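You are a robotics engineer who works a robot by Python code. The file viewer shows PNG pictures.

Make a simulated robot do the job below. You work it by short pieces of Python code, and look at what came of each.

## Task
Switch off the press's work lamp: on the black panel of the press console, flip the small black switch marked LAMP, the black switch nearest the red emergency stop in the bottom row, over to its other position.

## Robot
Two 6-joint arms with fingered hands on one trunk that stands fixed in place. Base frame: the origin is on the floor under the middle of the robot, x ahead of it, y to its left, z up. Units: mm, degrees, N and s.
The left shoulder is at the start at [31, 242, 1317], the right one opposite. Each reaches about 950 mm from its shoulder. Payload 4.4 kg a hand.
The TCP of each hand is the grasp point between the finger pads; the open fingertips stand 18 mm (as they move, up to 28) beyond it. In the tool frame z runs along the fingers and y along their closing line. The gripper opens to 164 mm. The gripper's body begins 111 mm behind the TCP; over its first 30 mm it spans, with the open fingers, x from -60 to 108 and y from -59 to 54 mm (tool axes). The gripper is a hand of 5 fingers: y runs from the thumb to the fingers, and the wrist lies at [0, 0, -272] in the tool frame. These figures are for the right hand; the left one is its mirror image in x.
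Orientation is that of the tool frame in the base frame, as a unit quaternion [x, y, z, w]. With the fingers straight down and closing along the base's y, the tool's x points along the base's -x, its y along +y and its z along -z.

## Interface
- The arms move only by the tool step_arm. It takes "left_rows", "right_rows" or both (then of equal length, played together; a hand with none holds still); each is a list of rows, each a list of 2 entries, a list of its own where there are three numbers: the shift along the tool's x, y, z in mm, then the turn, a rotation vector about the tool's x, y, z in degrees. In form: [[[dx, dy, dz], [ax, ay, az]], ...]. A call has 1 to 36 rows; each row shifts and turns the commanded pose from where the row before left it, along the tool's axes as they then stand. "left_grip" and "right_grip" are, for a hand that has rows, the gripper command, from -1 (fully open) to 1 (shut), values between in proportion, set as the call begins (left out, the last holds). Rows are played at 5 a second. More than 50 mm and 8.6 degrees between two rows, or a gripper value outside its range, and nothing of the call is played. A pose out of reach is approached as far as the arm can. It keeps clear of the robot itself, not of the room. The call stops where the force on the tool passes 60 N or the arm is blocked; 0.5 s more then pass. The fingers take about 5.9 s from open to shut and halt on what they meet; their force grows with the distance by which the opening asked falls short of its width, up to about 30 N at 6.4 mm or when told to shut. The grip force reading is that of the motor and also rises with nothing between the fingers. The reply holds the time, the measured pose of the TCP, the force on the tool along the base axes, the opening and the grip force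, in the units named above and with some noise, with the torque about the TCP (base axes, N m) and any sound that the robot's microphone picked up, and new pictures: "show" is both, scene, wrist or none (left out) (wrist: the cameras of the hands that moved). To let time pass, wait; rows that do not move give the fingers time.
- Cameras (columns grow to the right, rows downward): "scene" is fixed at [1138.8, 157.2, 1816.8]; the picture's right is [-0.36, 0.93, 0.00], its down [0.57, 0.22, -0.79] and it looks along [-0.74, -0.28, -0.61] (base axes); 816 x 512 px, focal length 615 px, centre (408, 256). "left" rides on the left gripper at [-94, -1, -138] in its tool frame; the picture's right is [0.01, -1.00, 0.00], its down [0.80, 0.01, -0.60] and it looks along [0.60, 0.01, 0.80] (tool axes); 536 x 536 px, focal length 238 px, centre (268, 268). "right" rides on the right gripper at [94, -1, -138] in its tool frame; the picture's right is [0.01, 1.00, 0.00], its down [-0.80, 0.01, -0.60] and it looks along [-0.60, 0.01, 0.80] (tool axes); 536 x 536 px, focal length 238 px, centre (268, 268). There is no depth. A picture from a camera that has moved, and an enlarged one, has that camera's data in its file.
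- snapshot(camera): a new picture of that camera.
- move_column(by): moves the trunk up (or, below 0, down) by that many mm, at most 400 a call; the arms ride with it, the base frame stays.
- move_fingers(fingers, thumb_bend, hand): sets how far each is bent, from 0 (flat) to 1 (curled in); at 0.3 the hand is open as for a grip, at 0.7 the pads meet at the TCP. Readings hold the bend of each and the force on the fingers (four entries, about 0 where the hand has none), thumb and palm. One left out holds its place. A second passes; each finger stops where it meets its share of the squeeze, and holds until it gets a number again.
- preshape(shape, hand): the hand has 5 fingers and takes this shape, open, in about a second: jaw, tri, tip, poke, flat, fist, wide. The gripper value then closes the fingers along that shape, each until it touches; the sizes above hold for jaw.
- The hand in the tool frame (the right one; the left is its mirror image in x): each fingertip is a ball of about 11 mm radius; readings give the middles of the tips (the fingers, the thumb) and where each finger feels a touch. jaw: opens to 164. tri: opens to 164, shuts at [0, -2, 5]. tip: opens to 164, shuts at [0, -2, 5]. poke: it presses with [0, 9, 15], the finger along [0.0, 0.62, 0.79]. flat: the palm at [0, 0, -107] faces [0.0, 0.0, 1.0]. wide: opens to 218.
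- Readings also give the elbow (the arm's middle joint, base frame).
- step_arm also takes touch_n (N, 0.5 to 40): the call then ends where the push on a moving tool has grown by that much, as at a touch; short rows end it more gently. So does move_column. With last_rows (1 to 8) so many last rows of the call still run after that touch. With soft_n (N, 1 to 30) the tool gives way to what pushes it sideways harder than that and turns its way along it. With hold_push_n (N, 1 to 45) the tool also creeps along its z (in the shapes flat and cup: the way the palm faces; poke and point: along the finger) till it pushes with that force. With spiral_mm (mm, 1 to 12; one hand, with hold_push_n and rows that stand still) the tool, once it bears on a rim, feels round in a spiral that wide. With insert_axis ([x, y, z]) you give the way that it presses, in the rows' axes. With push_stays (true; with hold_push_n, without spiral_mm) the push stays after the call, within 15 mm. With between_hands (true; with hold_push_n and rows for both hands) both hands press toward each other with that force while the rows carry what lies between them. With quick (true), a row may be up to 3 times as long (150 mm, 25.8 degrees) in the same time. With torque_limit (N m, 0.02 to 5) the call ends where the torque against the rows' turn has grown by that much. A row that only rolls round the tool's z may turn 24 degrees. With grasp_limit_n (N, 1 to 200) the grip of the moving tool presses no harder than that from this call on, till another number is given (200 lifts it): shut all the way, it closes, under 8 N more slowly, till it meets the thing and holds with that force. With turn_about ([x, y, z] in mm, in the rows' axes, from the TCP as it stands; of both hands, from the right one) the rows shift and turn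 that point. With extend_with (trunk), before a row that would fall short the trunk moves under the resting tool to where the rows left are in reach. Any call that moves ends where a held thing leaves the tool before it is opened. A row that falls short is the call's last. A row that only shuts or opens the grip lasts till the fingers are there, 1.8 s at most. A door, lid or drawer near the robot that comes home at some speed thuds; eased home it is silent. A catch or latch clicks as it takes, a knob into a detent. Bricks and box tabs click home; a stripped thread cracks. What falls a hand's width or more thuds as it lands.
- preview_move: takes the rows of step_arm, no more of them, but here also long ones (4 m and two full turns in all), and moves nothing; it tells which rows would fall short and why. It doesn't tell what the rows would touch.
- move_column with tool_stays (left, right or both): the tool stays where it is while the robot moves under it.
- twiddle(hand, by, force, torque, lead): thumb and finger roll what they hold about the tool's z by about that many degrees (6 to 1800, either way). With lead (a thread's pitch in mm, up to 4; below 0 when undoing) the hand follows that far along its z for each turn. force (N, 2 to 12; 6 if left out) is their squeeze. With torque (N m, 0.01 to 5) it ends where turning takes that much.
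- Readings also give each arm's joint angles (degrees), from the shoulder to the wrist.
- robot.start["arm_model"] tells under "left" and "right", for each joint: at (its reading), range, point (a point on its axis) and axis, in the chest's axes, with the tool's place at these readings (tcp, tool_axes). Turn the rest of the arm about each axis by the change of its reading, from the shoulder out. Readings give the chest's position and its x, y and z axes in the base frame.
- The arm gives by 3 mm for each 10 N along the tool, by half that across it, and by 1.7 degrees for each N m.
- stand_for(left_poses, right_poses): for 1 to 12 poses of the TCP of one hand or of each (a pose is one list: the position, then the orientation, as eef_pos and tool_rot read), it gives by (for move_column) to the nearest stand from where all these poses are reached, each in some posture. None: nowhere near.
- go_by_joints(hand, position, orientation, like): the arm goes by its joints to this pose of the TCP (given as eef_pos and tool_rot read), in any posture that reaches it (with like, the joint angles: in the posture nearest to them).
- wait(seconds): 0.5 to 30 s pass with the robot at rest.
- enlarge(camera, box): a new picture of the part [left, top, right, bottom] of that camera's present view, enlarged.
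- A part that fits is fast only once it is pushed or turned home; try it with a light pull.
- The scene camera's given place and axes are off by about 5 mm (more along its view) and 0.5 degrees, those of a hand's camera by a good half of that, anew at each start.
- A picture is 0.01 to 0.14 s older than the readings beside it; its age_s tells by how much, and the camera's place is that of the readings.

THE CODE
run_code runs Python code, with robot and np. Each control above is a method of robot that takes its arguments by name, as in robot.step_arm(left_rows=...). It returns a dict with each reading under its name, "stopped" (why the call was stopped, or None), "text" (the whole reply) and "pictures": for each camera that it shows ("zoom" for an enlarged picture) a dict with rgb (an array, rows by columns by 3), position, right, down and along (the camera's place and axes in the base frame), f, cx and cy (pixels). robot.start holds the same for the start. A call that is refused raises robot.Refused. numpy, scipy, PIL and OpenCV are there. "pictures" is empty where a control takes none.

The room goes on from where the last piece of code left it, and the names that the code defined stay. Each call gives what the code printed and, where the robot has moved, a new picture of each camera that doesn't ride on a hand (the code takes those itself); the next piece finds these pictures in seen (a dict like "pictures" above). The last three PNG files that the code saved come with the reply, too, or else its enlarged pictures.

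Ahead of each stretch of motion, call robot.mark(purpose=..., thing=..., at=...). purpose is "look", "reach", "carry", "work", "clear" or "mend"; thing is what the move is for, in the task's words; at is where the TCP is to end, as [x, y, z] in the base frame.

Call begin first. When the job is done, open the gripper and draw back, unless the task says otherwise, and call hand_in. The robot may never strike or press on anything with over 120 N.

Request:
begin()

```text
The code runs in /workdir/runs/start0.
time_s: 0.0
left_eef_pos: [283.7, 338.6, 1291.5]
left_tool_rot: [0.001, 1.0, 0.001, 0.0]
left_ft_force: [-0.1, 0.4, -0.1]
left_ft_torque: [-0.02, 0.05, 0.01]
left_gripper_width: 163.9
left_grasp_force: 0.1
left_shape: jaw
left_bend: [0.3, 0.3]
left_finger forces: [0.1, 0.1, 0.0, 0.1, 0.1, 0.0]
left_fingertips: [[-42.5, 92.6, 5.5], [-14.3, 92.5, 5.8], [13.6, 93.1, 5.7], [42.8, 93.0, 6.1], [0.4, -96.3, 2.9]]
left_joint angles: [25.5, 134.2, 0.0, 126.1, -39.8, 86.5, -57.8]
left_elbow: [-6.0, 495.0, 1562.1]
right_eef_pos: [354.7, -503.4, 1293.0]
right_tool_rot: [0.0, 1.0, 0.001, 0.0]
right_ft_force: [-0.4, 0.2, 1.0]
right_ft_torque: [0.0, -0.02, -0.04]
right_gripper_width: 163.8
right_grasp_force: 0.1
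right_shape: jaw
right_bend: [0.3, 0.3]
right_finger forces: [0.1, 0.0, 0.0, 0.0, 0.0, 0.0]
right_fingertips: [[42.9, 93.2, 7.0], [14.2, 93.1, 6.4], [-14.2, 93.0, 6.6], [-43.6, 93.1, 7.2], [-0.7, -96.3, 3.7]]
right_joint angles: [25.7, 109.4, 0.0, 100.7, -65.1, 109.8, 108.6]
right_elbow: [51.5, -575.0, 1448.4]
trunk travel left (down, up): [-567.0, 175.0]
chest position: [7.1, -1.6, 1313.8]
chest axes: [[0.9999, -0.0002, -0.0108], [0.0002, 1.0, 0.0009], [0.0108, -0.0009, 0.9999]]
at 0 s; pictures: scene
```

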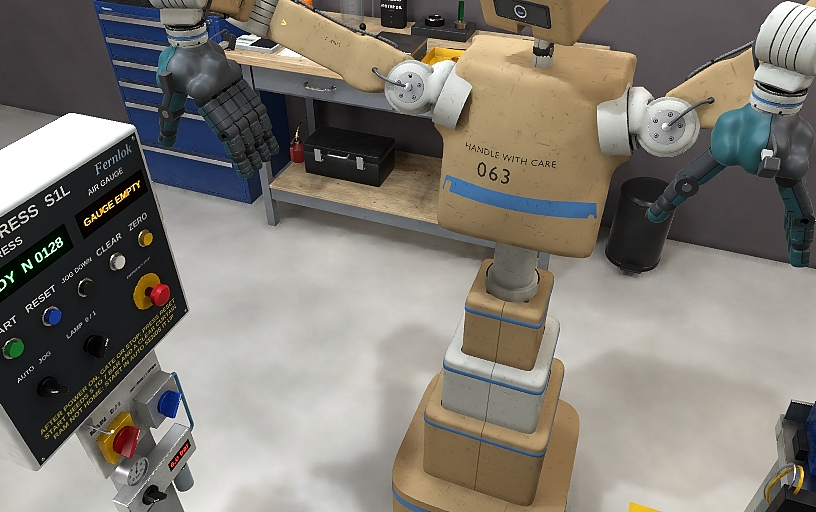

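```python
from PIL import Image
import json
print(robot.start.keys())
print(robot.start['arm_model'])
def save(p,name):
    Image.fromarray(np.asarray(p['rgb']).astype(np.uint8)).save(name)
z=robot.enlarge(camera='scene',box=[20,260,200,420])['pictures']['zoom']; save(z,'z1.png')
print({k:v for k,v in z.items() if k!='rgb'})
r=robot.snapshot(camera='right')['pictures']; print(r.keys()); R0=r['right']; save(R0,'r0.png')
print({k:v for k,v in R0.items() if k!='rgb'})
l=robot.snapshot(camera='left')['pictures']; L0=l['left']; save(L0,'l0.png')
```

```text
dict_keys(['stopped', 'text', 'time_s', 'left_eef_pos', 'left_tool_rot', 'left_ft_force', 'left_ft_torque', 'left_gripper_width', 'left_grasp_force', 'left_shape', 'left_bend', 'left_finger forces', 'left_fingertips', 'left_joint angles', 'left_elbow', 'right_eef_pos', 'right_tool_rot', 'right_ft_force', 'right_ft_torque', 'right_gripper_width', 'right_grasp_force', 'right_shape', 'right_bend', 'right_finger forces', 'right_fingertips', 'right_joint angles', 'right_elbow', 'trunk travel left (down, up)', 'chest position', 'chest axes', 'pictures', 'arm_model'])
{'left': {'at': [25.48, 134.19, 0.0, 126.08, -39.75, 86.49, -57.8], 'range': [[-66.0, 170.0], [-23.0, 147.0], [0.0, 0.0], [2.0, 144.0], [-164.0, 164.0], [-115.0, 115.0], [-172.0, 172.0]], 'point': [[16.0, 171.6, 0.9], [25.2, 242.9, 2.9], [4.2, 320.4, 72.2], [-16.8, 497.4, 246.8], [82.9, 457.6, 265.3], [270.4, 339.4, 254.1], [271.1, 339.4, 199.1]], 'axis': [[0.0009, -0.9556, -0.2947], [0.9015, -0.1268, 0.4138], [0.0, 0.0, 0.0], [0.3852, 0.6709, -0.6336], [-0.8448, 0.5327, 0.0505], [0.5336, 0.8457, 0.0065], [-0.0126, 0.0002, 0.9999]], 'slides': [False, False, False, False, False, False, False], 'tcp': [273.8, 339.3, -17.9], 'tool_axes': [[-0.9999, 0.001, -0.0126], [0.001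, 1.0, -0.0002], [0.0126, -0.0002, -0.9999]]}, 'right': {'at': [25.67, 109.37, 0.0, 100.66, -65.07, 109.79, 108.56], 'range': [[-66.0, 170.0], [-23.0, 147.0], [0.0, 0.0], [2.0, 144.0], [-164.0, 164.0], [-115.0, 115.0], [-172.0, 172.0]], 'point': [[16.0, -169.3, 1.2], [25.2, -240.6, 3.3], [23.4, -340.8, 38.2], [46.8, -570.5, 132.5], [144.1, -567.0, 181.2], [341.2, -500.2, 258.5], [341.8, -500.3, 203.5]], 'axis': [[-0.0009, -0.9551, 0.2964], [-0.9, -0.1284, -0.4165], [0.0, 0.0, 0.0], [-0.4354, 0.3033, 0.8476], [0.8877, 0.3009, 0.3484], [-0.319, 0.9477, -0.0057], [0.0118, -0.002, -0.9999]], 'slides': [False, False, False, False, False, False, False], 'tcp': [344.4, -500.8, -13.4], 'tool_axes': [[-0.9999, -0.0007, -0.0118], [-0.0007, 1.0, -0.002], [0.0118, -0.002, -0.9999]]}}
{'position': array([1138.8,  157.2, 1816.8]), 'right': array([-0.3585,  0.9335,  0.    ]), 'down': array([ 0.5726,  0.2199, -0.7898]), 'along': array([-0.7373, -0.2831, -0.6134]), 'f': 1967.8, 'cx': 1305.6, 'cy': -12.8, 'age_s': 0.136}
dict_keys(['right'])
{'position': array([ 259.9, -504. , 1432.4]), 'right': array([-1.160e-02,  9.999e-01, -6.000e-04]), 'down': array([0.8007, 0.0096, 0.599 ]), 'along': array([ 0.5989,  0.0065, -0.8008]), 'f': 238.5, 'cx': 268.0, 'cy': 268.0, 'age_s': 0.114}
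at 0 s; pictures: z1.png, r0.png, l0.png
```

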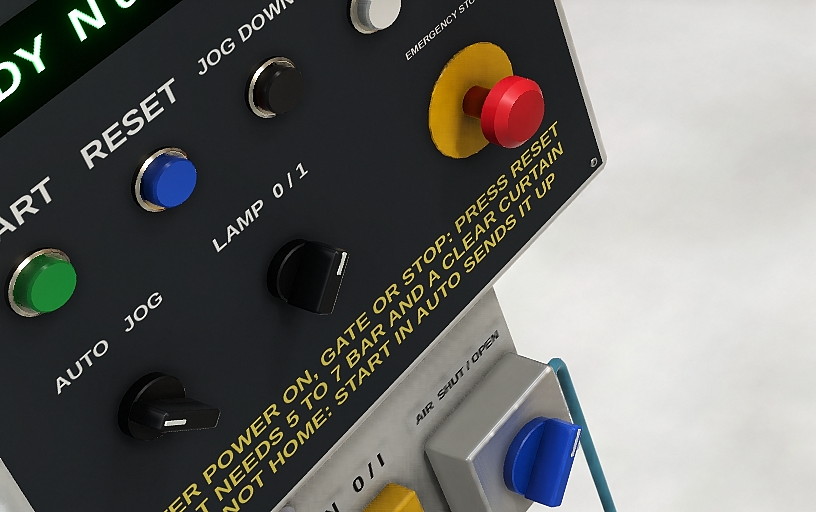

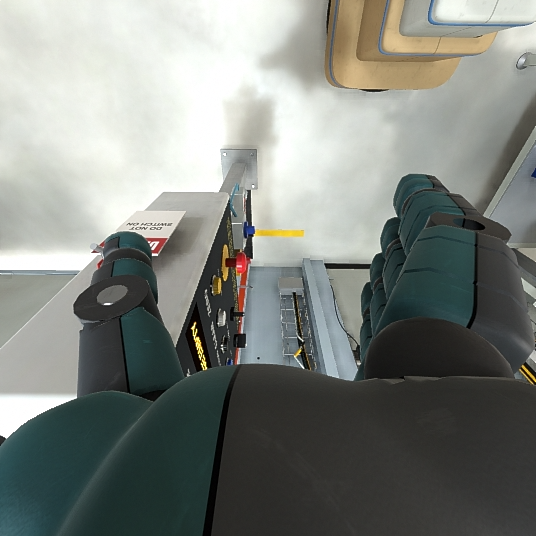

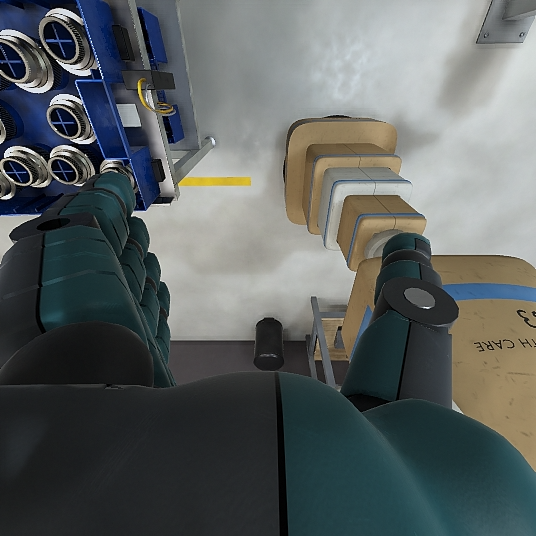

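```python
ZS=robot.enlarge(camera='scene',box=[60,315,140,375])['pictures']['zoom']; save(ZS,'z1.png')
print({k:v for k,v in ZS.items() if k!='rgb'}, ZS['rgb'].shape)
ZR=robot.enlarge(camera='right',box=[160,230,310,380])['pictures']['zoom']; save(ZR,'z2.png')
print({k:v for k,v in ZR.items() if k!='rgb'}, ZR['rgb'].shape)
ZT=robot.enlarge(camera='right',box=[80,180,200,300])['pictures']['zoom']
Image.fromarray(ZT['rgb']).rotate(180).save('z3.png')
```

```text
{'position': array([1138.8,  157.2, 1816.8]), 'right': array([-0.3585,  0.9335,  0.    ]), 'down': array([ 0.5726,  0.2199, -0.7898]), 'along': array([-0.7373, -0.2831, -0.6134]), 'f': 5247.5, 'cx': 3036.3, 'cy': -503.5, 'age_s': 0.136} (512, 816, 3)
{'position': array([ 259.9, -504. , 1432.4]), 'right': array([-1.160e-02,  9.999e-01, -6.000e-04]), 'down': array([0.8007, 0.0096, 0.599 ]), 'along': array([ 0.5989,  0.0065, -0.8008]), 'f': 852.1, 'cx': 385.9, 'cy': 135.8, 'age_s': 0.114} (536, 536, 3)
at 0 s; pictures: z1.png, z2.png, z3.png
```

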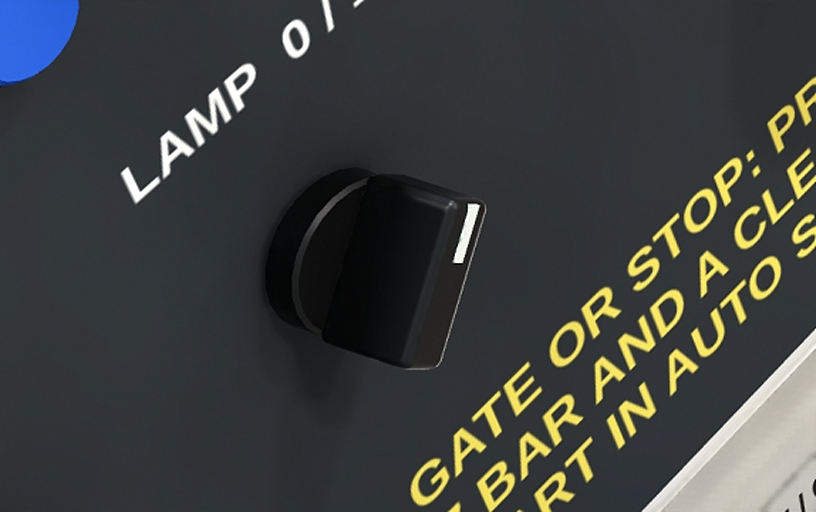

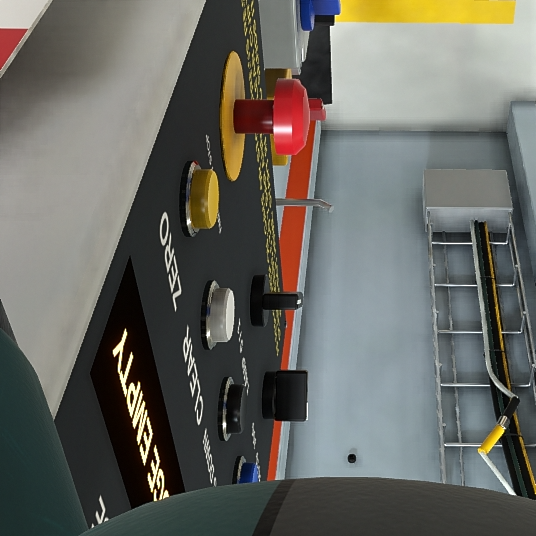

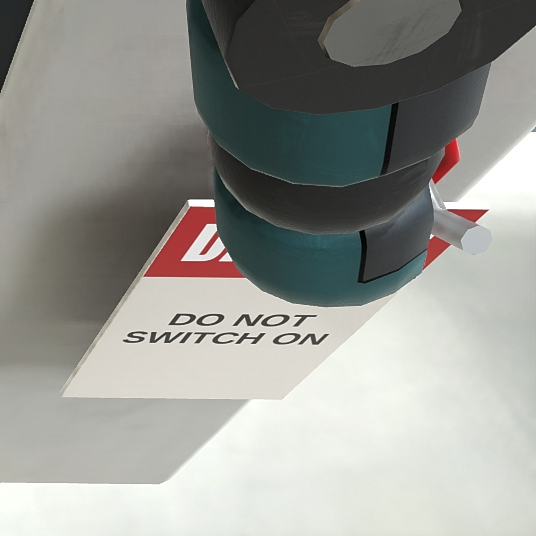

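```python
ZA=robot.enlarge(camera='scene',box=[60,150,220,330])['pictures']['zoom']; save(ZA,'z1.png')
print({k:v for k,v in ZA.items() if k!='rgb'}, ZA['rgb'].shape)
ZR2=robot.enlarge(camera='right',box=[205,290,270,355])['pictures']['zoom']; save(ZR2,'z2.png')
print({k:v for k,v in ZR2.items() if k!='rgb'}, ZR2['rgb'].shape)
ZR3=robot.enlarge(camera='right',box=[180,180,290,290])['pictures']['zoom']; save(ZR3,'z3.png')
print({k:v for k,v in ZR3.items() if k!='rgb'}, ZR3['rgb'].shape)
```

```text
{'position': array([1138.8,  157.2, 1816.8]), 'right': array([-0.3585,  0.9335,  0.    ]), 'down': array([ 0.5726,  0.2199, -0.7898]), 'along': array([-0.7373, -0.2831, -0.6134]), 'f': 1749.2, 'cx': 1160.5, 'cy': 301.5, 'age_s': 0.136} (512, 816, 3)
{'position': array([ 259.9, -504. , 1432.4]), 'right': array([-1.160e-02,  9.999e-01, -6.000e-04]), 'down': array([0.8007, 0.0096, 0.599 ]), 'along': array([ 0.5989,  0.0065, -0.8008]), 'f': 1966.5, 'cx': 519.5, 'cy': -181.4, 'age_s': 0.114} (536, 536, 3)
{'position': array([ 259.9, -504. , 1432.4]), 'right': array([-1.160e-02,  9.999e-01, -6.000e-04]), 'down': array([0.8007, 0.0096, 0.599 ]), 'along': array([ 0.5989,  0.0065, -0.8008]), 'f': 1162.0, 'cx': 428.8, 'cy': 428.8, 'age_s': 0.114} (536, 536, 3)
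at 0 s; pictures: z1.png, z2.png, z3.png
```

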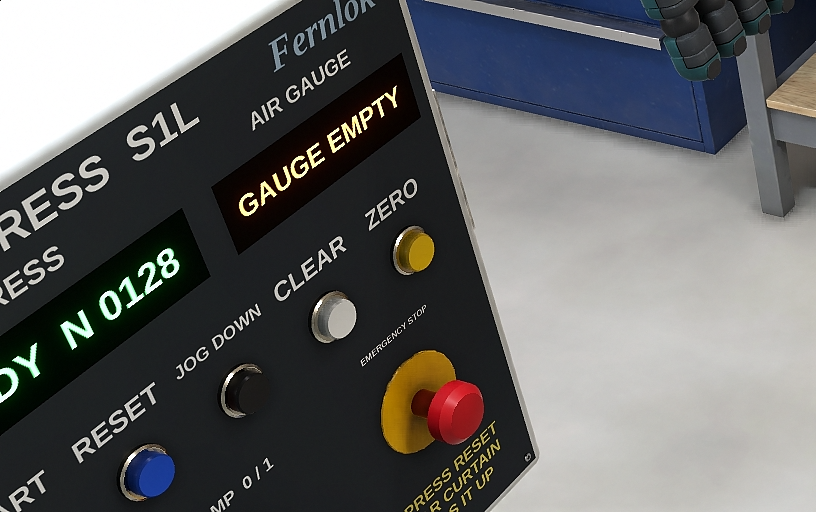

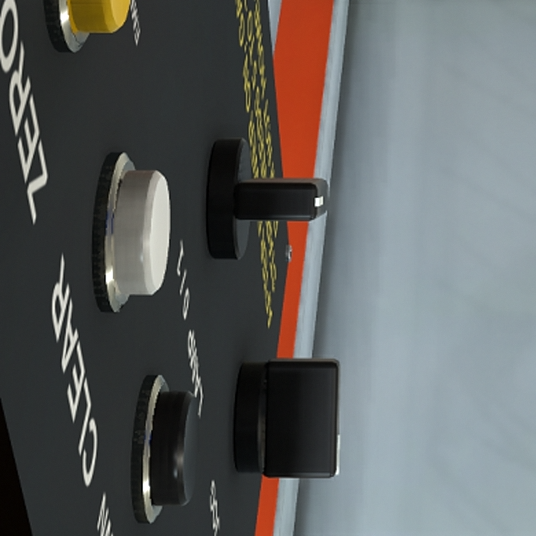

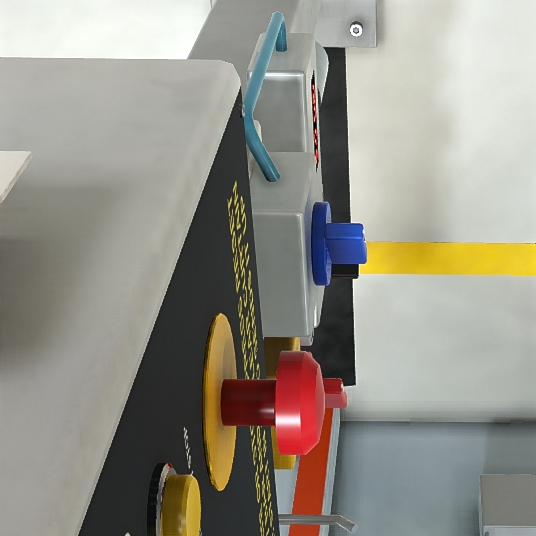

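```python
def ray(p,u,v):
    d=np.array(p['along'])+np.array(p['right'])*(u-p['cx'])/p['f']+np.array(p['down'])*(v-p['cy'])/p['f']
    return np.array(p['position'],float), d/np.linalg.norm(d)
def tri(*obs):
    A=np.zeros((3,3));b=np.zeros(3);rs=[ray(*o) for o in obs]
    for o,d in rs:
        M=np.eye(3)-np.outer(d,d);A+=M;b+=M@o
    X=np.linalg.solve(A,b)
    return X,[round(float(np.linalg.norm((np.eye(3)-np.outer(d,d))@(X-o))),1) for o,d in rs]
def proj(p,X):
    d=np.array(X)-p['position']; zz=d@p['along']
    return np.array([p['cx']+p['f']*(d@p['right'])/zz,p['cy']+p['f']*(d@p['down'])/zz])
np.set_printoptions(precision=3,suppress=True)
pts={'lamp_top':((ZS,452,284),(ZR2,322,199)),
'white':((ZA,341,320),(ZR2,155,232)),
'yellow':((ZA,421,252),(ZR,209,198)),
'black':((ZA,255,392),(ZR2,188,448)),
'edisc':((ZA,419,402),(ZR3,220,401)),
'eface':((ZA,466,416),(ZR3,318,402)),
'screw':((ZA,527,457),(ZR3,243,110)),
'dispBR':((ZA,421,119),(ZR,131,257)),
'dispTR':((ZA,401,53),(ZR,90,373)),
'auto_top':((z,190,422),(ZR2,338,419)),
'blue_top':((z,568,463),(ZR3,362,243)),
}
P={}
for k,o in pts.items():
    P[k],e=tri(*o);print(k,P[k],e)
```

```text
lamp_top [ 657.698 -555.888 1075.45 ] [4.6, 4.6]
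white [ 558.508 -576.279 1175.149] [5.4, 5.4]
yellow [ 487.433 -576.624 1176.348] [5.3, 5.3]
black [ 627.807 -575.731 1175.226] [5.1, 5.1]
edisc [ 517.929 -584.544 1076.55 ] [5.4, 5.4]
eface [ 517.889 -547.605 1076.712] [5.6, 5.6]
screw [ 446.591 -583.786  968.053] [5.4, 5.4]
dispBR [ 449.754 -584.701 1247.943] [5.7, 5.7]
dispTR [ 449.309 -585.269 1292.432] [6.3, 6.3]
auto_top [ 754.576 -556.077 1074.391] [4.9, 4.9]
blue_top [ 573.836 -542.139  840.663] [4.2, 4.2]
at 0 s; pictures: none, as the robot has not moved
```

```python
from scipy.spatial.transform import Rotation as Rot, Slerp
from scipy.optimize import least_squares
def onplane(p,u,v,y):
    o,d=ray(p,u,v); return o+d*(y-o[1])/d[1]
a=onplane(ZS,474,205,-556); b=onplane(ZS,458,263,-556)
print('marker',a,b,np.degrees(np.arctan2(-(a-b)[0],(a-b)[2])))
a=onplane(ZS,487,206,-556); b=onplane(ZS,441,363,-556)
print('edge',a,b,np.linalg.norm(a-b),np.degrees(np.arctan2(-(a-b)[0],(a-b)[2])))
a=onplane(z,164,419,-556); b=onplane(z,186,422,-556)
print('auto',a,b,np.degrees(np.arctan2(-(a-b)[0],(a-b)[2])))
def Rtool(th):
    # th: angle of tool x, clockwise from up, seen from the front of the panel
    t=np.radians(th); x=np.array([-np.sin(t),0,np.cos(t)]); zz=np.array([0,-1.,0]); return Rot.from_matrix(np.c_[x,np.cross(zz,x),zz])
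M=robot.start['arm_model']['right']
cp=np.array(robot.start['chest position']); ca=np.array(robot.start['chest axes']).T
def fk(q,dz=0,full=False):
    R=np.eye(3);t=np.zeros(3);ps=[]
    for i in range(7):
        ax=np.array(M['axis'][i]);p=np.array(M['point'][i])
        ps.append(cp+ca@(R@p+t)+[0,0,dz])
        if np.linalg.norm(ax)<.5: continue
        Ri=Rot.from_rotvec(ax/np.linalg.norm(ax)*np.radians(q[i]-M['at'][i])).as_matrix()
        t=R@(p-Ri@p)+t;R=R@Ri
    pos=cp+ca@(R@np.array(M['tcp'])+t)+[0,0,dz]; Rm=ca@R@np.array(M['tool_axes']).T
    return (pos,Rm,ps) if full else (pos,Rm)
print(fk(M['at']))
idx=[0,1,3,4,5,6]
lo=np.array(M['range'])[idx,0];hi=np.array(M['range'])[idx,1]
def ik(pos,R,q0,dz=0):
    def f(x):
        q=np.zeros(7);q[idx]=x;p,Rm=fk(q,dz)
        return np.r_[p-pos,300*(Rot.from_matrix(Rm)*R.inv()).as_rotvec()]
    s=least_squares(f,np.clip(np.array(q0)[idx],lo+.01,hi-.01),bounds=(lo,hi));q=np.zeros(7);q[idx]=s.x
    return q,np.linalg.norm(s.fun)
rng=np.random.default_rng(0)
for dz in (0,-100,-200):
  for th in (45,-45):
    sols=[]
    for k in range(25):
        q0=np.zeros(7);q0[idx]=rng.uniform(lo,hi)
        q,e=ik(np.array([658,-560,1075]),Rtool(th),q0,dz)
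        if e<1 and not any(np.abs(q-s).max()<2 for s in sols): sols.append(q)
    print(dz,th);[print('   ',s.round(0),fk(s,dz,True)[2][3].round(0)) for s in sols]
poses=[[658,y,1075]+list(Rtool(th).as_quat()) for y,th in ((-480,45),(-560,45),(-560,0),(-560,-45),(-480,-45))]
print(robot.stand_for(right_poses=poses)['text'])
```

```text
marker [ 651.147 -556.    1092.732] [ 658.892 -556.    1084.382] 42.85000534709444
edge [ 648.736 -556.    1090.168] [ 670.255 -556.    1068.025] 30.87639723085992 44.18169171751926
auto [ 767.991 -556.    1094.138] [ 759.853 -556.    1082.849] -35.78519611075679
(array([ 351.221, -502.457, 1296.231]), array([[-1.   , -0.001,  0.001],
       [-0.   ,  1.   , -0.001],
       [-0.001, -0.001, -1.   ]]))
0 45
    [ 52.  15.   0.  35. 106.  91.  49.] [ 335. -284. 1130.]
    [  52.   15.    0.   35.  -74.  -91. -131.] [ 335. -284. 1130.]
0 -45
    [ 52.  15.   0.  35. -74. -91. 139.] [ 335. -284. 1130.]
    [ 52.  15.   0.  35. 106.  91. -41.] [ 335. -284. 1130.]
-100 45
    [ 51.  18.   0.  52. 107.  94.  32.] [ 333. -301. 1032.]
    [  51.   18.    0.   53.  -73.  -94. -148.] [ 333. -301. 1032.]
-100 -45
    [ 51.  18.   0.  52. -73. -94. 122.] [ 333. -301. 1032.]
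    [ 51.  18.   0.  52. 107.  94. -58.] [ 333. -301. 1032.]
-200 45
    [ 56.  21.   0.  60. 108.  96.  20.] [ 350. -311.  965.]
    [  56.   21.    0.   60.  -72.  -96. -160.] [ 350. -311.  964.]
-200 -45
    [ 56.  21.   0.  60. 108.  96. -70.] [ 350. -311.  965.]
    [ 56.  21.   0.  60. -72. -96. 110.] [ 350. -311.  965.]
by: -400.0
at 0 s; pictures: scene
```

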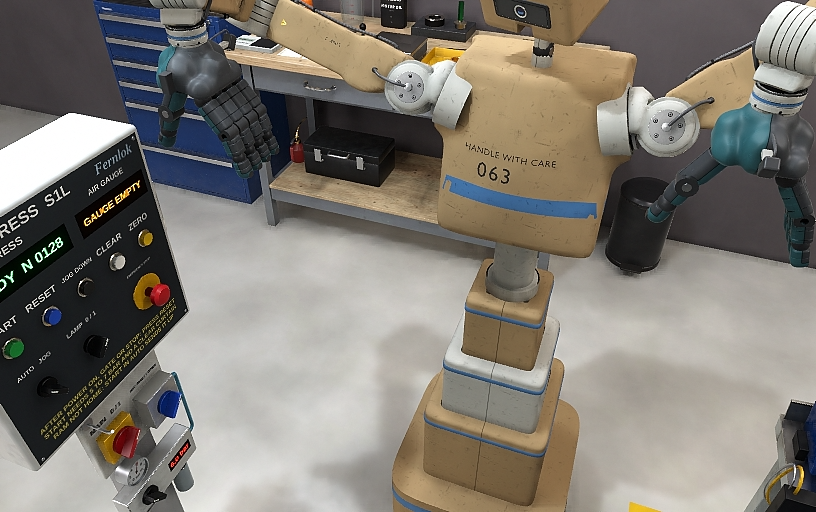

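```python
for y in (-440,-480,-500,-520,-540,-560):
    print(y,[robot.stand_for(right_poses=[[658,y,1075]+list(Rtool(th).as_quat())])['text'] for th in (45,0,-45,135,225)])
p0=np.array(robot.start['right_eef_pos']);Rq0=Rot.from_quat(robot.start['right_tool_rot'])
def rows_from(p,R,way):
    rows=[]
    for p1,R1 in way:
        rows.append([list(map(float,R.inv().apply(np.array(p1)-p))),list(map(float,np.degrees((R.inv()*R1).as_rotvec())))]);p=np.array(p1);R=R1
    return rows
way=[(np.array([450,-420,1250]),Slerp([0,1],Rot.concatenate([Rq0,Rtool(45)]))(0.4)),(np.array([658,-490,1075]),Rtool(45)),(np.array([658,-560,1075]),Rtool(45)),(np.array([658,-560,1075]),Rtool(-45))]
print(robot.preview_move(right_rows=rows_from(p0,Rq0,way))['text'])
qg,_=ik(np.array([658,-490,1075]),Rtool(45),[52,15,0,35,106,91,49]);print(qg)
for s in np.linspace(0,1,11):
    q=np.array(M['at'])*(1-s)+qg*s;p,Rm,ps=fk(q,0,True);print(round(s,1),p.round(0),Rm[:,2].round(2),Rm[:,0].round(2),ps[5].round(0),ps[3].round(0))
```

```text
-440 ['by: -400.0', 'by: -400.0', 'by: -400.0', 'by: -400.0', 'by: -400.0']
-480 ['by: -400.0', 'by: -400.0', 'by: -400.0', 'by: -400.0', 'by: -400.0']
-500 ['by: -400.0', 'by: -400.0', 'by: -400.0', 'by: -400.0', 'by: -400.0']
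-520 ['by: -400.0', 'by: -400.0', 'by: -400.0', 'by: -400.0', 'by: -400.0']
-540 ['by: -400.0', 'by: -400.0', 'by: -400.0', 'by: -400.0', 'by: -400.0']
-560 ['by: -400.0', 'by: -400.0', 'by: -400.0', 'by: -400.0', 'by: -400.0']
right hand would fall short: row 1, 2, 3, 4 (row 1: joint 2 at its end (1 is at the shoulder); short by 94.0 mm and 28.0 degrees; another posture of the arm reaches the last pose; with extend_with the robot looks for a place from which the rows are in reach)
right fingertips at the last pose, as now bent (base frame): [[619.0, -566.0, 1173.0], [598.0, -566.0, 1153.0], [578.0, -566.0, 1133.0], [558.0, -566.0, 1112.0], [722.0, -564.0, 1009.0]]
[ 52.649   8.766   0.     35.83  102.335  96.147  48.625]
0.0 [ 351. -502. 1296.] [ 0. -0. -1.] [-1. -0. -0.] [ 351. -502. 1568.] [  55. -572. 1445.]
0.1 [ 366. -422. 1299.] [-0.03  0.45 -0.89] [-0.98 -0.19 -0.06] [ 374. -546. 1541.] [  84. -585. 1393.]
0.2 [ 373. -362. 1342.] [-0.11  0.8  -0.59] [-0.92 -0.31 -0.24] [ 403. -580. 1502.] [ 117. -586. 1342.]
0.3 [ 375. -340. 1407.] [-0.23  0.96 -0.16] [-0.84 -0.29 -0.47] [ 439. -601. 1451.] [ 153. -576. 1294.]
0.4 [ 380. -363. 1469.] [-0.37  0.89  0.28] [-0.76 -0.12 -0.63] [ 480. -604. 1394.] [ 190. -554. 1250.]
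0.5 [ 397. -422. 1506.] [-0.46  0.61  0.64] [-0.73  0.15 -0.67] [ 523. -588. 1332.] [ 226. -522. 1211.]
0.6 [ 432. -497. 1499.] [-0.5   0.2   0.85] [-0.75  0.4  -0.53] [ 567. -551. 1269.] [ 260. -479. 1179.]
0.7 [ 485. -564. 1443.] [-0.44 -0.26  0.86] [-0.8   0.55 -0.25] [ 606. -493. 1210.] [ 289. -429. 1154.]
0.8 [ 551. -594. 1343.] [-0.32 -0.65  0.69] [-0.84  0.53  0.12] [ 637. -416. 1156.] [ 313. -372. 1137.]
0.9 [ 614. -571. 1213.] [-0.15 -0.91  0.38] [-0.82  0.33  0.46] [ 655. -323. 1111.] [ 328. -311. 1128.]
1.0 [ 658. -490. 1075.] [ 0. -1.  0.] [-0.71  0.    0.71] [ 658. -218. 1075.] [ 335. -246. 1126.]
at 0 s; pictures: scene
```

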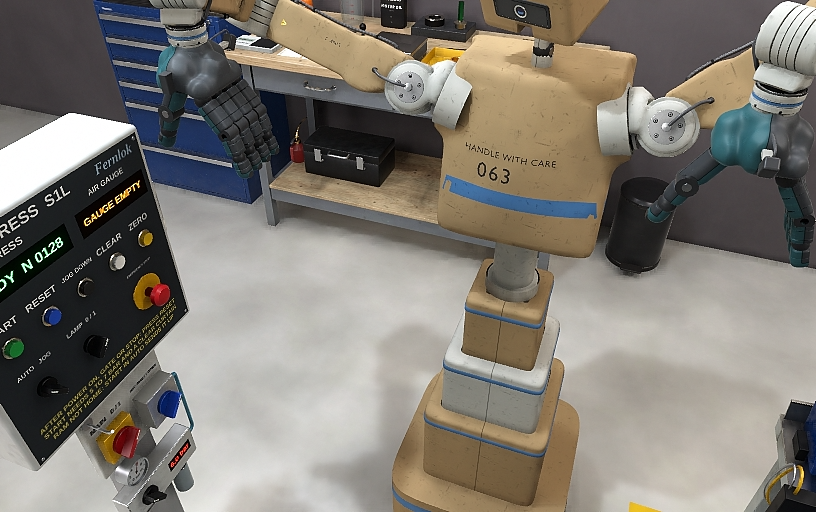

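```python
S=robot.start['pictures']['scene']
print('corners',onplane(S,135,125,-585),onplane(S,188,312,-585),onplane(S,37,470,-585))
from scipy.optimize import minimize
AX=[np.array(a)/max(np.linalg.norm(a),1e-9) for a in M['axis']];PT=[np.array(p) for p in M['point']]
def fkv(Q):
    n=len(Q);R=np.tile(np.eye(3),(n,1,1));t=np.zeros((n,3));ps=[]
    for i in range(7):
        ps.append(cp+(R@PT[i]+t)@ca.T)
        if i==2: continue
        Ri=Rot.from_rotvec(np.outer(np.radians(Q[:,i]-M['at'][i]),AX[i])).as_matrix()
        t=np.einsum('nij,nj->ni',R,PT[i]-Ri@PT[i])+t;R=R@Ri
    return cp+(R@np.array(M['tcp'])+t)@ca.T, ca@R@np.array(M['tool_axes']).T, ps
boxes=[(np.array([432,-800,600.]),np.array([845,-575,1385.])),(np.array([490,-600,700.]),np.array([780,-540,1105.]))]
def dist(X):
    ds=[]
    for a,b in boxes:
        d=np.maximum(a-X,X-b); ds.append(np.linalg.norm(np.maximum(d,0),axis=-1)+np.minimum(d.max(-1),0))
    return np.minimum(*ds)
HP=np.array([[x,105,zz] for x in(-56,56) for zz in(25,-60)]+[[x,-111,zz] for x in (-15,15) for zz in (20,-60)]+[[x,y,zz] for x in(-64,64) for y in(-59,59) for zz in(-110,-173)]+[[110,0,-138]])
def clear(Q):
    p,R,ps=fkv(Q)
    H=p[:,None]+np.einsum('nij,kj->nki',R,HP)
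    dh=dist(H).min(1)
    da=np.min([dist(ps[3]*(1-s)+ps[5]*s)-60 for s in (0,.33,.66,1)],0)
    return p,R,ps,np.minimum(dh,da)
from math import comb
def bez(C,s):
    n=len(C)-1;B=np.array([comb(n,k)*s**k*(1-s)**(n-k) for k in range(n+1)]).T;return B@C
qs=np.array(M['at']);ss=np.linspace(0,1,41)
def plan(qg):
    def build(x):
        C=np.linspace(qs,qg,6);C[1:5][:,idx]+=x.reshape(4,6);return C
    def cost(x):
        Q=bez(build(x),ss);p,R,ps,d=clear(Q)
        need=np.minimum(np.minimum(d[0]+400*ss,d[-1]+250*(1-ss)),75)
        dr=np.degrees((Rot.from_matrix(R[:-1]).inv()*Rot.from_matrix(R[1:])).magnitude())
        c=40*(np.sum(np.diff(p,axis=0)**2)/100**2+np.sum(dr**2)/35**2+np.sum(np.diff(Q,axis=0)**2)/50**2)
        c+=np.sum(np.maximum(need-d,0)**2)/20
        c+=np.sum(np.maximum(lo+8-Q[:,idx],0)**2+np.maximum(Q[:,idx]-hi+5,0)**2)/5+np.sum(np.maximum(7-Q[:,1],0)**2)+np.sum(np.maximum(33-Q[:,3],0)**2)
        return c
    x0=np.zeros((4,6));x0[:,2]=20
    s=minimize(cost,x0.ravel(),method='L-BFGS-B',options={'maxiter':200});return build(s.x),s.fun
pre=np.array([658,-485,1075.])
plans={}
for name,th,q0 in (('A',44,[52,15,0,35,106,91,49]),('B',224,[52,15,0,35,-74,-91,49])):
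    qg,e=ik(pre,Rtool(th),q0);C,c=plan(qg);plans[name]=C
    Q=bez(C,ss);p,R,ps,d=clear(Q)
    print(name,c,'len',np.linalg.norm(np.diff(p,axis=0),axis=1).sum(),'rot',np.degrees((Rot.from_matrix(R[:-1]).inv()*Rot.from_matrix(R[1:])).magnitude()).sum())
    for i in range(0,41,4): print('  ',Q[i].round(0),p[i].round(0),R[i][:,2].round(2),ps[5][i].round(0),d[i].round(0))
```

```text
corners [ 440.744 -585.    1372.976] [ 446.541 -585.     964.878] [ 828.613 -585.     960.375]
A 188.14719248718282 len 854.4204100124601 rot 286.15637920818574
   [ 26. 109.   0. 101. -65. 110. 109.] [ 351. -502. 1296.] [ 0. -0. -1.] [ 351. -502. 1568.] 30.0
   [ 30. 102.   0. 108. -53. 101. 111.] [ 367. -383. 1288.] [ 0.06  0.31 -0.95] [ 352. -467. 1546.] 79.0
   [ 30.  86.   0. 112. -47.  90. 106.] [ 383. -268. 1271.] [ 0.01  0.67 -0.75] [ 381. -450. 1473.] 102.0
   [ 26.  68.   0. 110. -41.  81.  96.] [ 397. -190. 1275.] [-0.09  0.93 -0.36] [ 421. -442. 1374.] 74.0
   [ 22.  49.   0. 102. -34.  78.  82.] [ 425. -166. 1288.] [-0.13  0.98  0.12] [ 461. -434. 1255.] 77.0
   [ 21.  33.   0.  89. -21.  81.  68.] [ 465. -191. 1291.] [-0.12  0.8   0.58] [ 497. -409. 1132.] 74.0
   [25. 20.  0. 72. -3. 89. 54.] [ 507. -248. 1284.] [-0.1   0.4   0.91] [ 533. -357. 1036.] 123.0
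   [34. 12.  0. 55. 20. 99. 43.] [ 546. -320. 1267.] [-0.12 -0.13  0.98] [ 578. -285.  999.] 140.0
   [ 46.   7.   0.  41.  47. 108.  36.] [ 579. -381. 1241.] [-0.18 -0.59  0.79] [ 627. -220. 1027.] 98.0
   [ 55.   6.   0.  33.  76. 110.  37.] [ 614. -427. 1198.] [-0.18 -0.89  0.42] [ 663. -186. 1083.] 52.0
   [ 53.   8.   0.  36. 102.  97.  48.] [ 658. -485. 1075.] [ 0. -1.  0.] [ 658. -213. 1075.] 30.0
B 138.82822679241642 len 595.2476570446329 rot 235.2129095511017
   [ 26. 109.   0. 101. -65. 110. 109.] [ 351. -502. 1296.] [ 0. -0. -1.] [ 351. -502. 1568.] 30.0
   [ 17. 114.   0. 111. -55.  87. 121.] [ 383. -408. 1252.] [ 0.11  0.18 -0.98] [ 353. -457. 1518.] 69.0
   [  7. 112.   0. 117. -56.  59. 123.] [ 445. -350. 1198.] [ 0.32  0.36 -0.88] [ 358. -449. 1437.] 94.0
   [ -3. 100.   0. 119. -59.  36. 117.] [ 493. -318. 1156.] [ 0.52  0.55 -0.65] [ 351. -467. 1334.] 75.0
   [-10.  81.   0. 119. -61.  20. 105.] [ 525. -317. 1131.] [ 0.73  0.6  -0.33] [ 326. -480. 1221.] 82.0
   [-13.  57.   0. 117. -60.   7.  89.] [ 551. -342. 1120.] [ 0.91  0.42 -0.  ] [ 305. -457. 1120.] 76.0
   [ -9.  34.   0. 114. -57.  -7.  73.] [ 583. -378. 1113.] [0.98 0.06 0.2 ] [ 317. -395. 1059.] 77.0
   [  1.  16.   0. 109. -56. -26.  59.] [ 627. -408. 1100.] [ 0.93 -0.33  0.17] [ 375. -319. 1053.] 90.0
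   [ 16.   8.   0.  99. -58. -51.  49.] [ 671. -429. 1080.] [ 0.77 -0.64 -0.03] [ 462. -255. 1088.] 76.0
   [ 34.   7.   0.  77. -66. -79.  45.] [ 683. -459. 1074.] [ 0.42 -0.89 -0.18] [ 570. -217. 1122.] 55.0
   [ 53.   8.   0.  36. -78. -96.  48.] [ 658. -485. 1075.] [ 0. -1. -0.] [ 658. -213. 1075.] 30.0
at 0 s; pictures: none, as the robot has not moved
```

```python
C=plans['B']
sf=np.linspace(0,1,801);Qf=bez(C,sf);pf,Rf,_=fkv(Qf)
dl=np.sqrt((np.linalg.norm(np.diff(pf,axis=0),axis=1)/50)**2+(np.degrees((Rot.from_matrix(Rf[:-1]).inv()*Rot.from_matrix(Rf[1:])).magnitude())/8.6)**2+(np.abs(np.diff(Qf,axis=0)).max(1)/14)**2)
Lc=np.r_[0,np.cumsum(dl)]
def mkrows(N):
    w=np.ones(N);w[0]=.5;w[-2]=.75;w[-1]=.4
    si=np.interp(np.cumsum(w)/w.sum()*Lc[-1],Lc,sf);Qi=bez(C,si);pi,Ri,_=fkv(Qi)
    off=p0-pf[0]
    way=[(pi[k]+off*(1-si[k]),Rot.from_matrix(Ri[k])) for k in range(N)]
    return way,Qi
way,Qi=mkrows(33)
rows=rows_from(p0,Rq0,way)
print(max(np.linalg.norm(r[0]) for r in rows),max(np.linalg.norm(r[1]) for r in rows))
extra=[(np.array([658,-558,1075]),Rtool(224)),(np.array([658,-558,1075]),Rtool(130)),(np.array([658,-470,1075]),Rtool(130))]
r=robot.preview_move(right_rows=rows_from(p0,Rq0,way+extra));print(r['text'],r.keys())
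```

```text
40.06660959455833 8.364725516893134
every row is in reach
right fingertips at the last pose, as now bent (base frame): [[681.0, -477.0, 978.0], [703.0, -477.0, 996.0], [724.0, -477.0, 1014.0], [747.0, -477.0, 1033.0], [592.0, -473.0, 1150.0]] dict_keys(['stopped', 'text', 'every row is in reach', 'right fingertips at the last pose, as now bent (base frame)', 'pictures'])
at 0 s; pictures: scene
```

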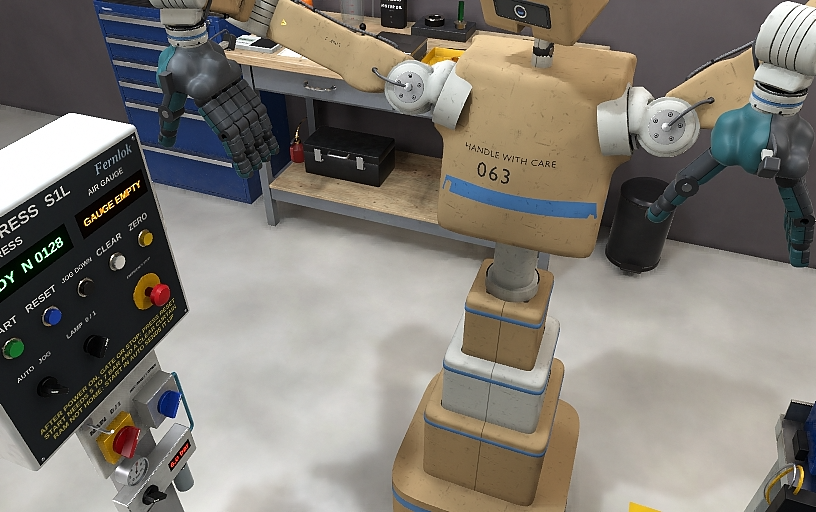

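```python
robot.mark(purpose='reach',thing='small black switch marked LAMP',at=[658,-485,1075])
r1=robot.step_arm(right_rows=rows,right_grip=0.52,show='wrist')
print(r1['text'])
W1=r1['pictures']['right'];save(W1,'w1.png')
c=proj(W1,[658,-565,1075]);print(c)
Z1=robot.enlarge(camera='right',box=[int(c[0]-45),int(c[1]-45),int(c[0]+45),int(c[1]+45)])['pictures']['zoom'];save(Z1,'w1z.png')
print({k:v for k,v in Z1.items() if k!='rgb'})
```

```text
time_s: 8.0
left_eef_pos: [284.2, 339.0, 1291.9]
left_tool_rot: [0.001, 1.0, 0.001, 0.0]
left_ft_force: [-0.4, 0.2, 0.8]
left_ft_torque: [0.02, -0.01, 0.0]
left_gripper_width: 163.9
left_grasp_force: 0.0
left_shape: jaw
left_bend: [0.3, 0.3]
left_finger forces: [0.0, 0.1, 0.0, 0.1, 0.1, 0.1]
left_fingertips: [[-42.5, 92.6, 5.5], [-14.3, 92.5, 5.8], [13.6, 93.1, 5.7], [42.8, 93.0, 6.1], [0.4, -96.3, 2.9]]
left_joint angles: [26.4, 133.8, 0.0, 126.4, -39.8, 87.1, -57.2]
left_elbow: [-7.5, 497.4, 1561.2]
right_eef_pos: [654.9, -485.8, 1076.6]
right_tool_rot: [0.65, 0.276, -0.276, 0.653]
right_ft_force: [0.2, 0.5, 0.3]
right_ft_torque: [0.01, 0.02, 0.0]
right_gripper_width: 39.7
right_grasp_force: 0.0
right_shape: jaw
right_bend: [0.61, 0.6]
right_finger forces: [0.0, 0.0, 0.0, 0.2, 0.1, 0.0]
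right_fingertips: [[43.3, 30.8, 5.9], [14.0, 31.6, 5.9], [-14.3, 30.9, 6.5], [-43.4, 30.3, 6.2], [0.2, -33.9, 3.2]]
right_joint angles: [49.9, 8.5, 0.0, 42.0, -78.7, -96.7, 44.7]
right_elbow: [323.4, -247.4, 1109.4]
right joints allow a turn about the tool's z of: [120.0, -210.0]
trunk travel left (down, up): [-567.0, 175.0]
chest position: [9.8, 1.7, 1312.8]
chest axes: [[0.9999, 0.0, -0.0131], [0.0, 1.0, -0.0011], [0.0131, 0.0011, 0.9999]]
[269.915 207.105]
{'position': array([ 718. , -347.3, 1007.3]), 'right': array([0.728, 0.004, 0.686]), 'down': array([-0.55 ,  0.6  ,  0.581]), 'along': array([-0.409, -0.8  ,  0.439]), 'f': 1420.2, 'cx': 262.0, 'cy': 631.3, 'age_s': 0.133}
at 8 s; pictures: scene, w1.png, w1z.png
```

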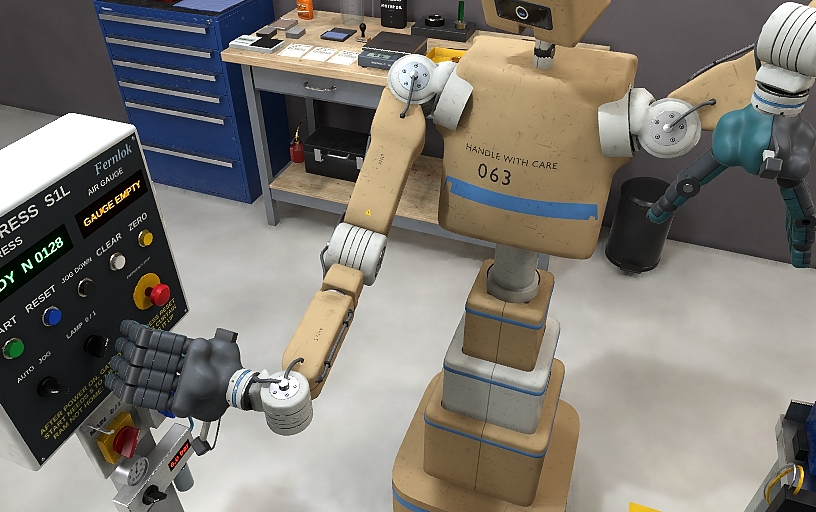

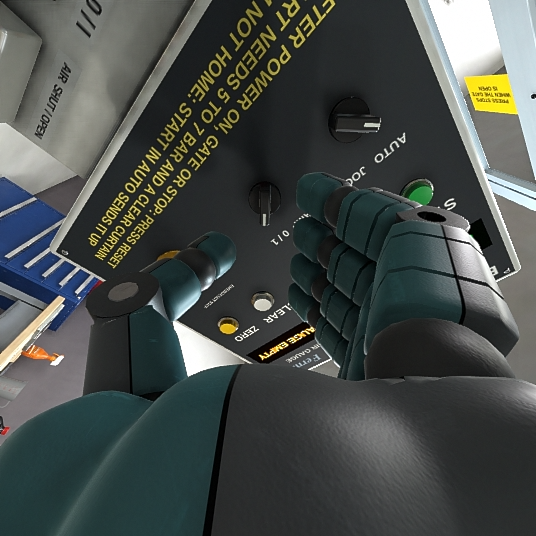

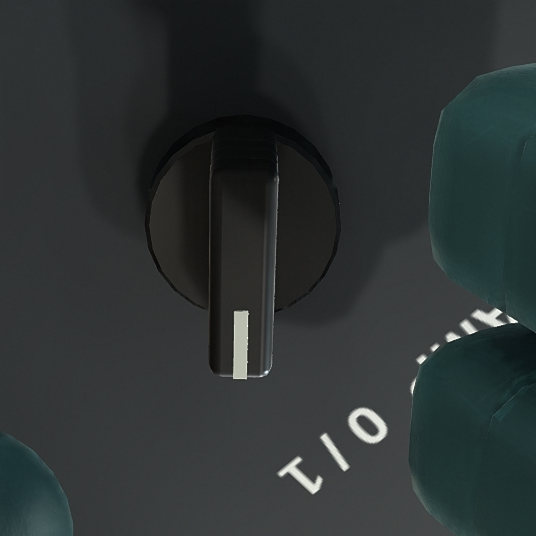

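```python
Z2=robot.enlarge(camera='right',box=[200,270,290,360])['pictures']['zoom'];save(Z2,'a.png')
Z3=robot.enlarge(camera='right',box=[310,75,400,165])['pictures']['zoom'];save(Z3,'b.png')
Z4=robot.enlarge(camera='right',box=[30,210,120,300])['pictures']['zoom'];save(Z4,'c.png')
```

```text
at 8 s; pictures: a.png, b.png, c.png
```

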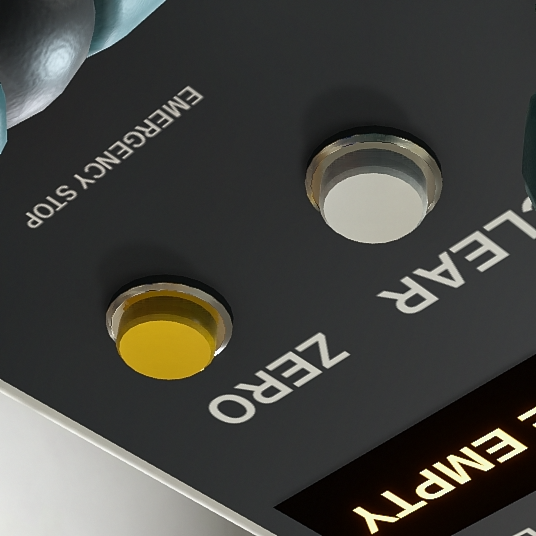

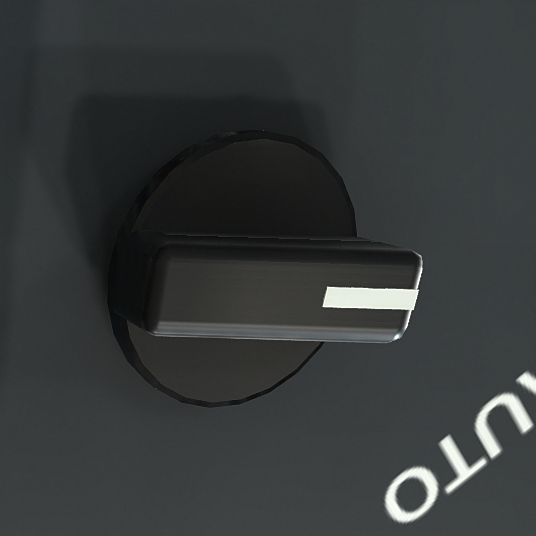

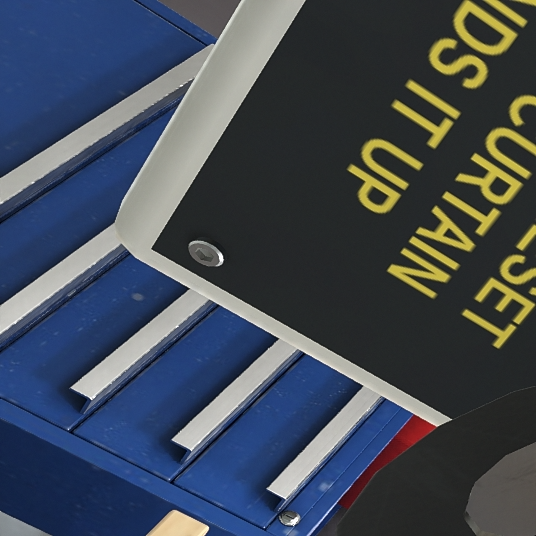

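```python
obs={k:[('s',)+o[0],('h0',)+o[1]] for k,o in pts.items()}
obs['lamp_top']=[('s',ZS,455,285),('h0',ZR2,322,199),('h1',Z1,243,280)]
obs['mark_out']=[('s',ZS,474,205),('h0',ZR2,318,206),('h1',Z1,240,378)]
obs['mark_in']=[('s',ZS,458,263),('h1',Z1,241,311)]
obs['white'].append(('h1',Z2,373,208));obs['yellow'].append(('h1',Z2,164,350));obs['dispBR'].append(('h1',Z2,274,507))
obs['screw'].append(('h1',Z4,205,254));obs['auto_top'].append(('h1',Z3,285,296))
del obs['blue_top']
keys=list(obs)
def adj(p,e):
    B=np.c_[p['right'],p['down'],p['along']];B2=B@Rot.from_rotvec(np.radians(e[3:])).as_matrix()
    q=dict(p);q['position']=p['position']+B@e[:3];q['right'],q['down'],q['along']=B2.T;return q
def res(x):
    es,eh,e0,e1=x[:6],x[6:12],x[12:18],x[18:24];X=x[24:].reshape(-1,3)
    E={'s':es,'h0':eh+e0,'h1':eh+e1};o=[]
    for k,Xk in zip(keys,X):
        for cam,p,u,v in obs[k]: o+=list((proj(adj(p,E[cam]),Xk)-[u,v])/(p['f']*0.0012))
    return np.r_[o,es/[4,4,7,.4,.4,.4],eh/[2.2,2.2,3,.25,.25,.25],e0/[.4,.4,.4,.06,.06,.06],e1/[.4,.4,.4,.06,.06,.06]]
X0=np.array([tri(*[o[1:] for o in obs[k]])[0] for k in keys])
s=least_squares(res,np.r_[np.zeros(24),X0.ravel()],loss='soft_l1')
cov=np.linalg.inv(s.jac.T@s.jac);sd=np.sqrt(np.diag(cov))
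print(s.x[:24].reshape(4,6),np.abs(s.fun).max())
XB=dict(zip(keys,s.x[24:].reshape(-1,3)))
for k,d in zip(keys,sd[24:].reshape(-1,3)):print(k,XB[k].round(1),d.round(1))
ES,EH=s.x[:6],s.x[6:12]
Z1a=adj(Z1,EH+s.x[18:24]);yt=XB['lamp_top'][1]
cs=[onplane(Z1a,u,v,yt-1) for u,v in((210,174),(279,174),(272,377),(209,377))]
print(np.array(cs),np.mean(cs,0),np.linalg.norm(cs[0]-cs[1]),np.linalg.norm(cs[1]-cs[2]))
d=cs[2]+cs[3]-cs[0]-cs[1];print('angle',np.degrees(np.arctan2(-d[0],d[2])))
for yy in (yt-18,yt-20,yt-22,yt-24): 
    a,b=onplane(Z1a,149,228,yy),onplane(Z1a,337,228,yy);print(yy,(a+b)/2,np.linalg.norm(a-b))
```

```text
[[ 1.046  0.71   1.896 -0.401  0.424 -0.002]
 [ 0.55  -0.449  0.237  0.154  0.041  0.024]
 [ 0.02   0.01  -0.014  0.002  0.001 -0.   ]
 [-0.003 -0.025  0.018  0.006  0.002  0.002]] 1.2739013012157248
lamp_top [ 658.3 -551.7 1068.7] [1.1 1.9 2. ]
white [ 557.8 -571.8 1169.3] [1.1 1.8 1.8]
yellow [ 486.8 -572.4 1169.8] [1.1 1.8 1.8]
black [ 627.  -571.5 1169.4] [1.4 1.9 1.9]
edisc [ 517.6 -580.3 1068.6] [1.3 1.9 2.4]
eface [ 517.7 -542.9 1068.6] [1.3 1.8 2.4]
screw [ 445.8 -579.8  956.8] [1.3 1.8 2.4]
dispBR [ 449.1 -580.5 1241.7] [1.3 1.8 1.8]
dispTR [ 448.1 -580.6 1286.5] [1.7 1.8 1.9]
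auto_top [ 753.6 -551.8 1068.6] [1.4 2.  2.1]
mark_out [ 646.9 -551.4 1080.1] [1.1 1.9 2. ]
mark_in [ 654.9 -551.1 1071.9] [1.1 2.2 2. ]
[[ 665.819 -552.708 1054.022]
 [ 673.097 -552.708 1060.901]
 [ 650.222 -552.708 1083.902]
 [ 642.958 -552.708 1077.026]] [ 658.024 -552.708 1068.963] 10.014452583006419 32.43951309356794
angle 44.832002212854434
-569.7082154413399 [ 659.175 -569.708 1067.759] 30.240468083611265
-571.7082154413399 [ 658.64  -571.708 1068.302] 30.51300057757546
-573.7082154413399 [ 658.104 -573.708 1068.845] 30.785533071539724
-575.7082154413399 [ 657.569 -575.708 1069.388] 31.058065565503764
at 8 s; pictures: none, as the robot has not moved
```

```python
r=robot.preview_move(right_rows=[[[0,0,0],[0,0,0]]]);print(r['text'])
pm=np.array(r1['right_eef_pos']);Rm=Rot.from_quat(r1['right_tool_rot'])
print(pm+Rm.apply(r1['right_fingertips']))
print(np.degrees((Rtool(224).inv()*Rm).as_rotvec()))
sn=robot.snapshot(camera='right');print(sn['text'],sn['pictures']['right']['position'],W1['position'],Z2['position'],Z3['position'])
```

```text
every row is in reach
right fingertips at the last pose, as now bent (base frame): [[706.0, -491.0, 1067.0], [686.0, -490.0, 1088.0], [666.0, -490.0, 1108.0], [646.0, -490.0, 1129.0], [629.0, -488.0, 1053.0]]
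[[ 707.158 -491.651 1066.945]
 [ 687.349 -491.6   1088.549]
 [ 667.16  -492.156 1108.394]
 [ 646.484 -491.81  1128.879]
 [ 630.692 -489.133 1052.886]]
[-0.224 -0.095  0.081]
taken [ 718.  -347.3 1007.3] [ 718.  -347.3 1007.3] [ 718.  -347.3 1007.3] [ 718.  -347.3 1007.3]
at 8 s; pictures: scene
```

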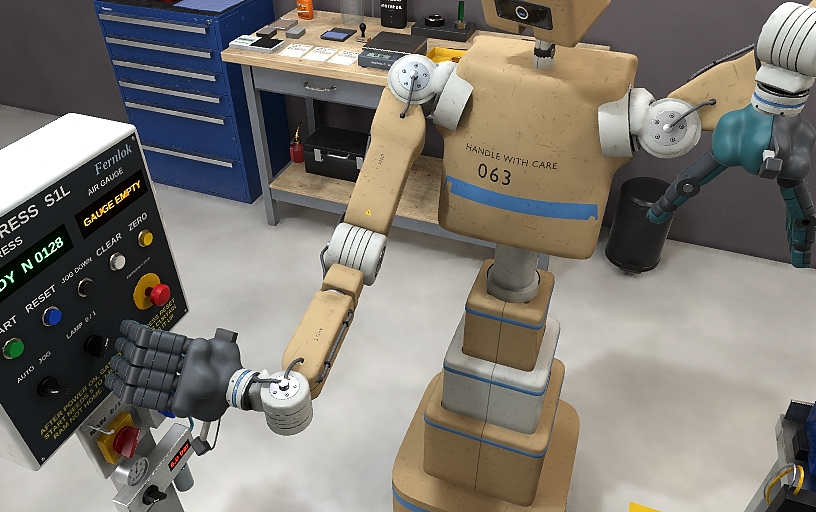

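```python
pc=np.array([654.2,-485.2,1076.2]);Rc=Rm
G=np.array([658.0,-554.0,1068.9]);RG=Rtool(225)
sl=Slerp([0,1],Rot.concatenate([Rc,RG]))
way=[]
for a,b in ((.2,.35),(.42,.7),(.62,.92),(.78,1),(.89,1),(.96,1),(1,1)):
    p=pc+(G-pc)*np.array([b,a,b]);way.append((p,sl(b)))
robot.mark(purpose='reach',thing='small black switch marked LAMP',at=G.tolist())
r2=robot.step_arm(right_rows=rows_from(pc,Rc,way),right_grip=0.68,touch_n=4,show='wrist')
def rt(r): print('stopped:',r['stopped']);print('\n'.join(l for l in r['text'].split('\n') if not l.startswith('left')))
rt(r2)
W2=r2['pictures']['right'];save(W2,'w2.png')
Z5=robot.enlarge(camera='right',box=[208,205,328,325])['pictures']['zoom'];save(Z5,'w2z.png')
print(proj(adj(Z5,EH),XB['mark_out']),proj(adj(Z5,EH),XB['mark_in']))
```

```text
stopped: None
time_s: 11.9
right_eef_pos: [658.1, -553.1, 1068.8]
right_tool_rot: [0.653, 0.271, -0.272, 0.653]
right_ft_force: [-0.2, 1.0, -0.2]
right_ft_torque: [-0.01, 0.02, -0.01]
right_gripper_width: 28.4
right_grasp_force: 0.0
right_shape: jaw
right_bend: [0.64, 0.63]
right_finger forces: [0.1, 0.0, 0.1, 0.1, 0.0, 0.1]
right_fingertips: [[42.5, 25.2, 6.8], [13.8, 25.5, 6.5], [-14.3, 24.9, 6.1], [-42.6, 25.7, 5.3], [0.5, -26.8, 2.8]]
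right_joint angles: [50.0, 14.3, 0.0, 38.0, -74.6, -91.6, 48.1]
right_elbow: [327.4, -282.1, 1121.8]
right joints allow a turn about the tool's z of: [120.0, -220.0]
trunk travel left (down, up): [-567.0, 175.0]
chest position: [9.9, 1.3, 1312.8]
chest axes: [[0.9999, 0.0, -0.0132], [0.0, 1.0, -0.0008], [0.0132, 0.0008, 0.9999]]
[264.082 316.973] [263.753 260.588]
at 12 s; pictures: scene, w2.png, w2z.png
```

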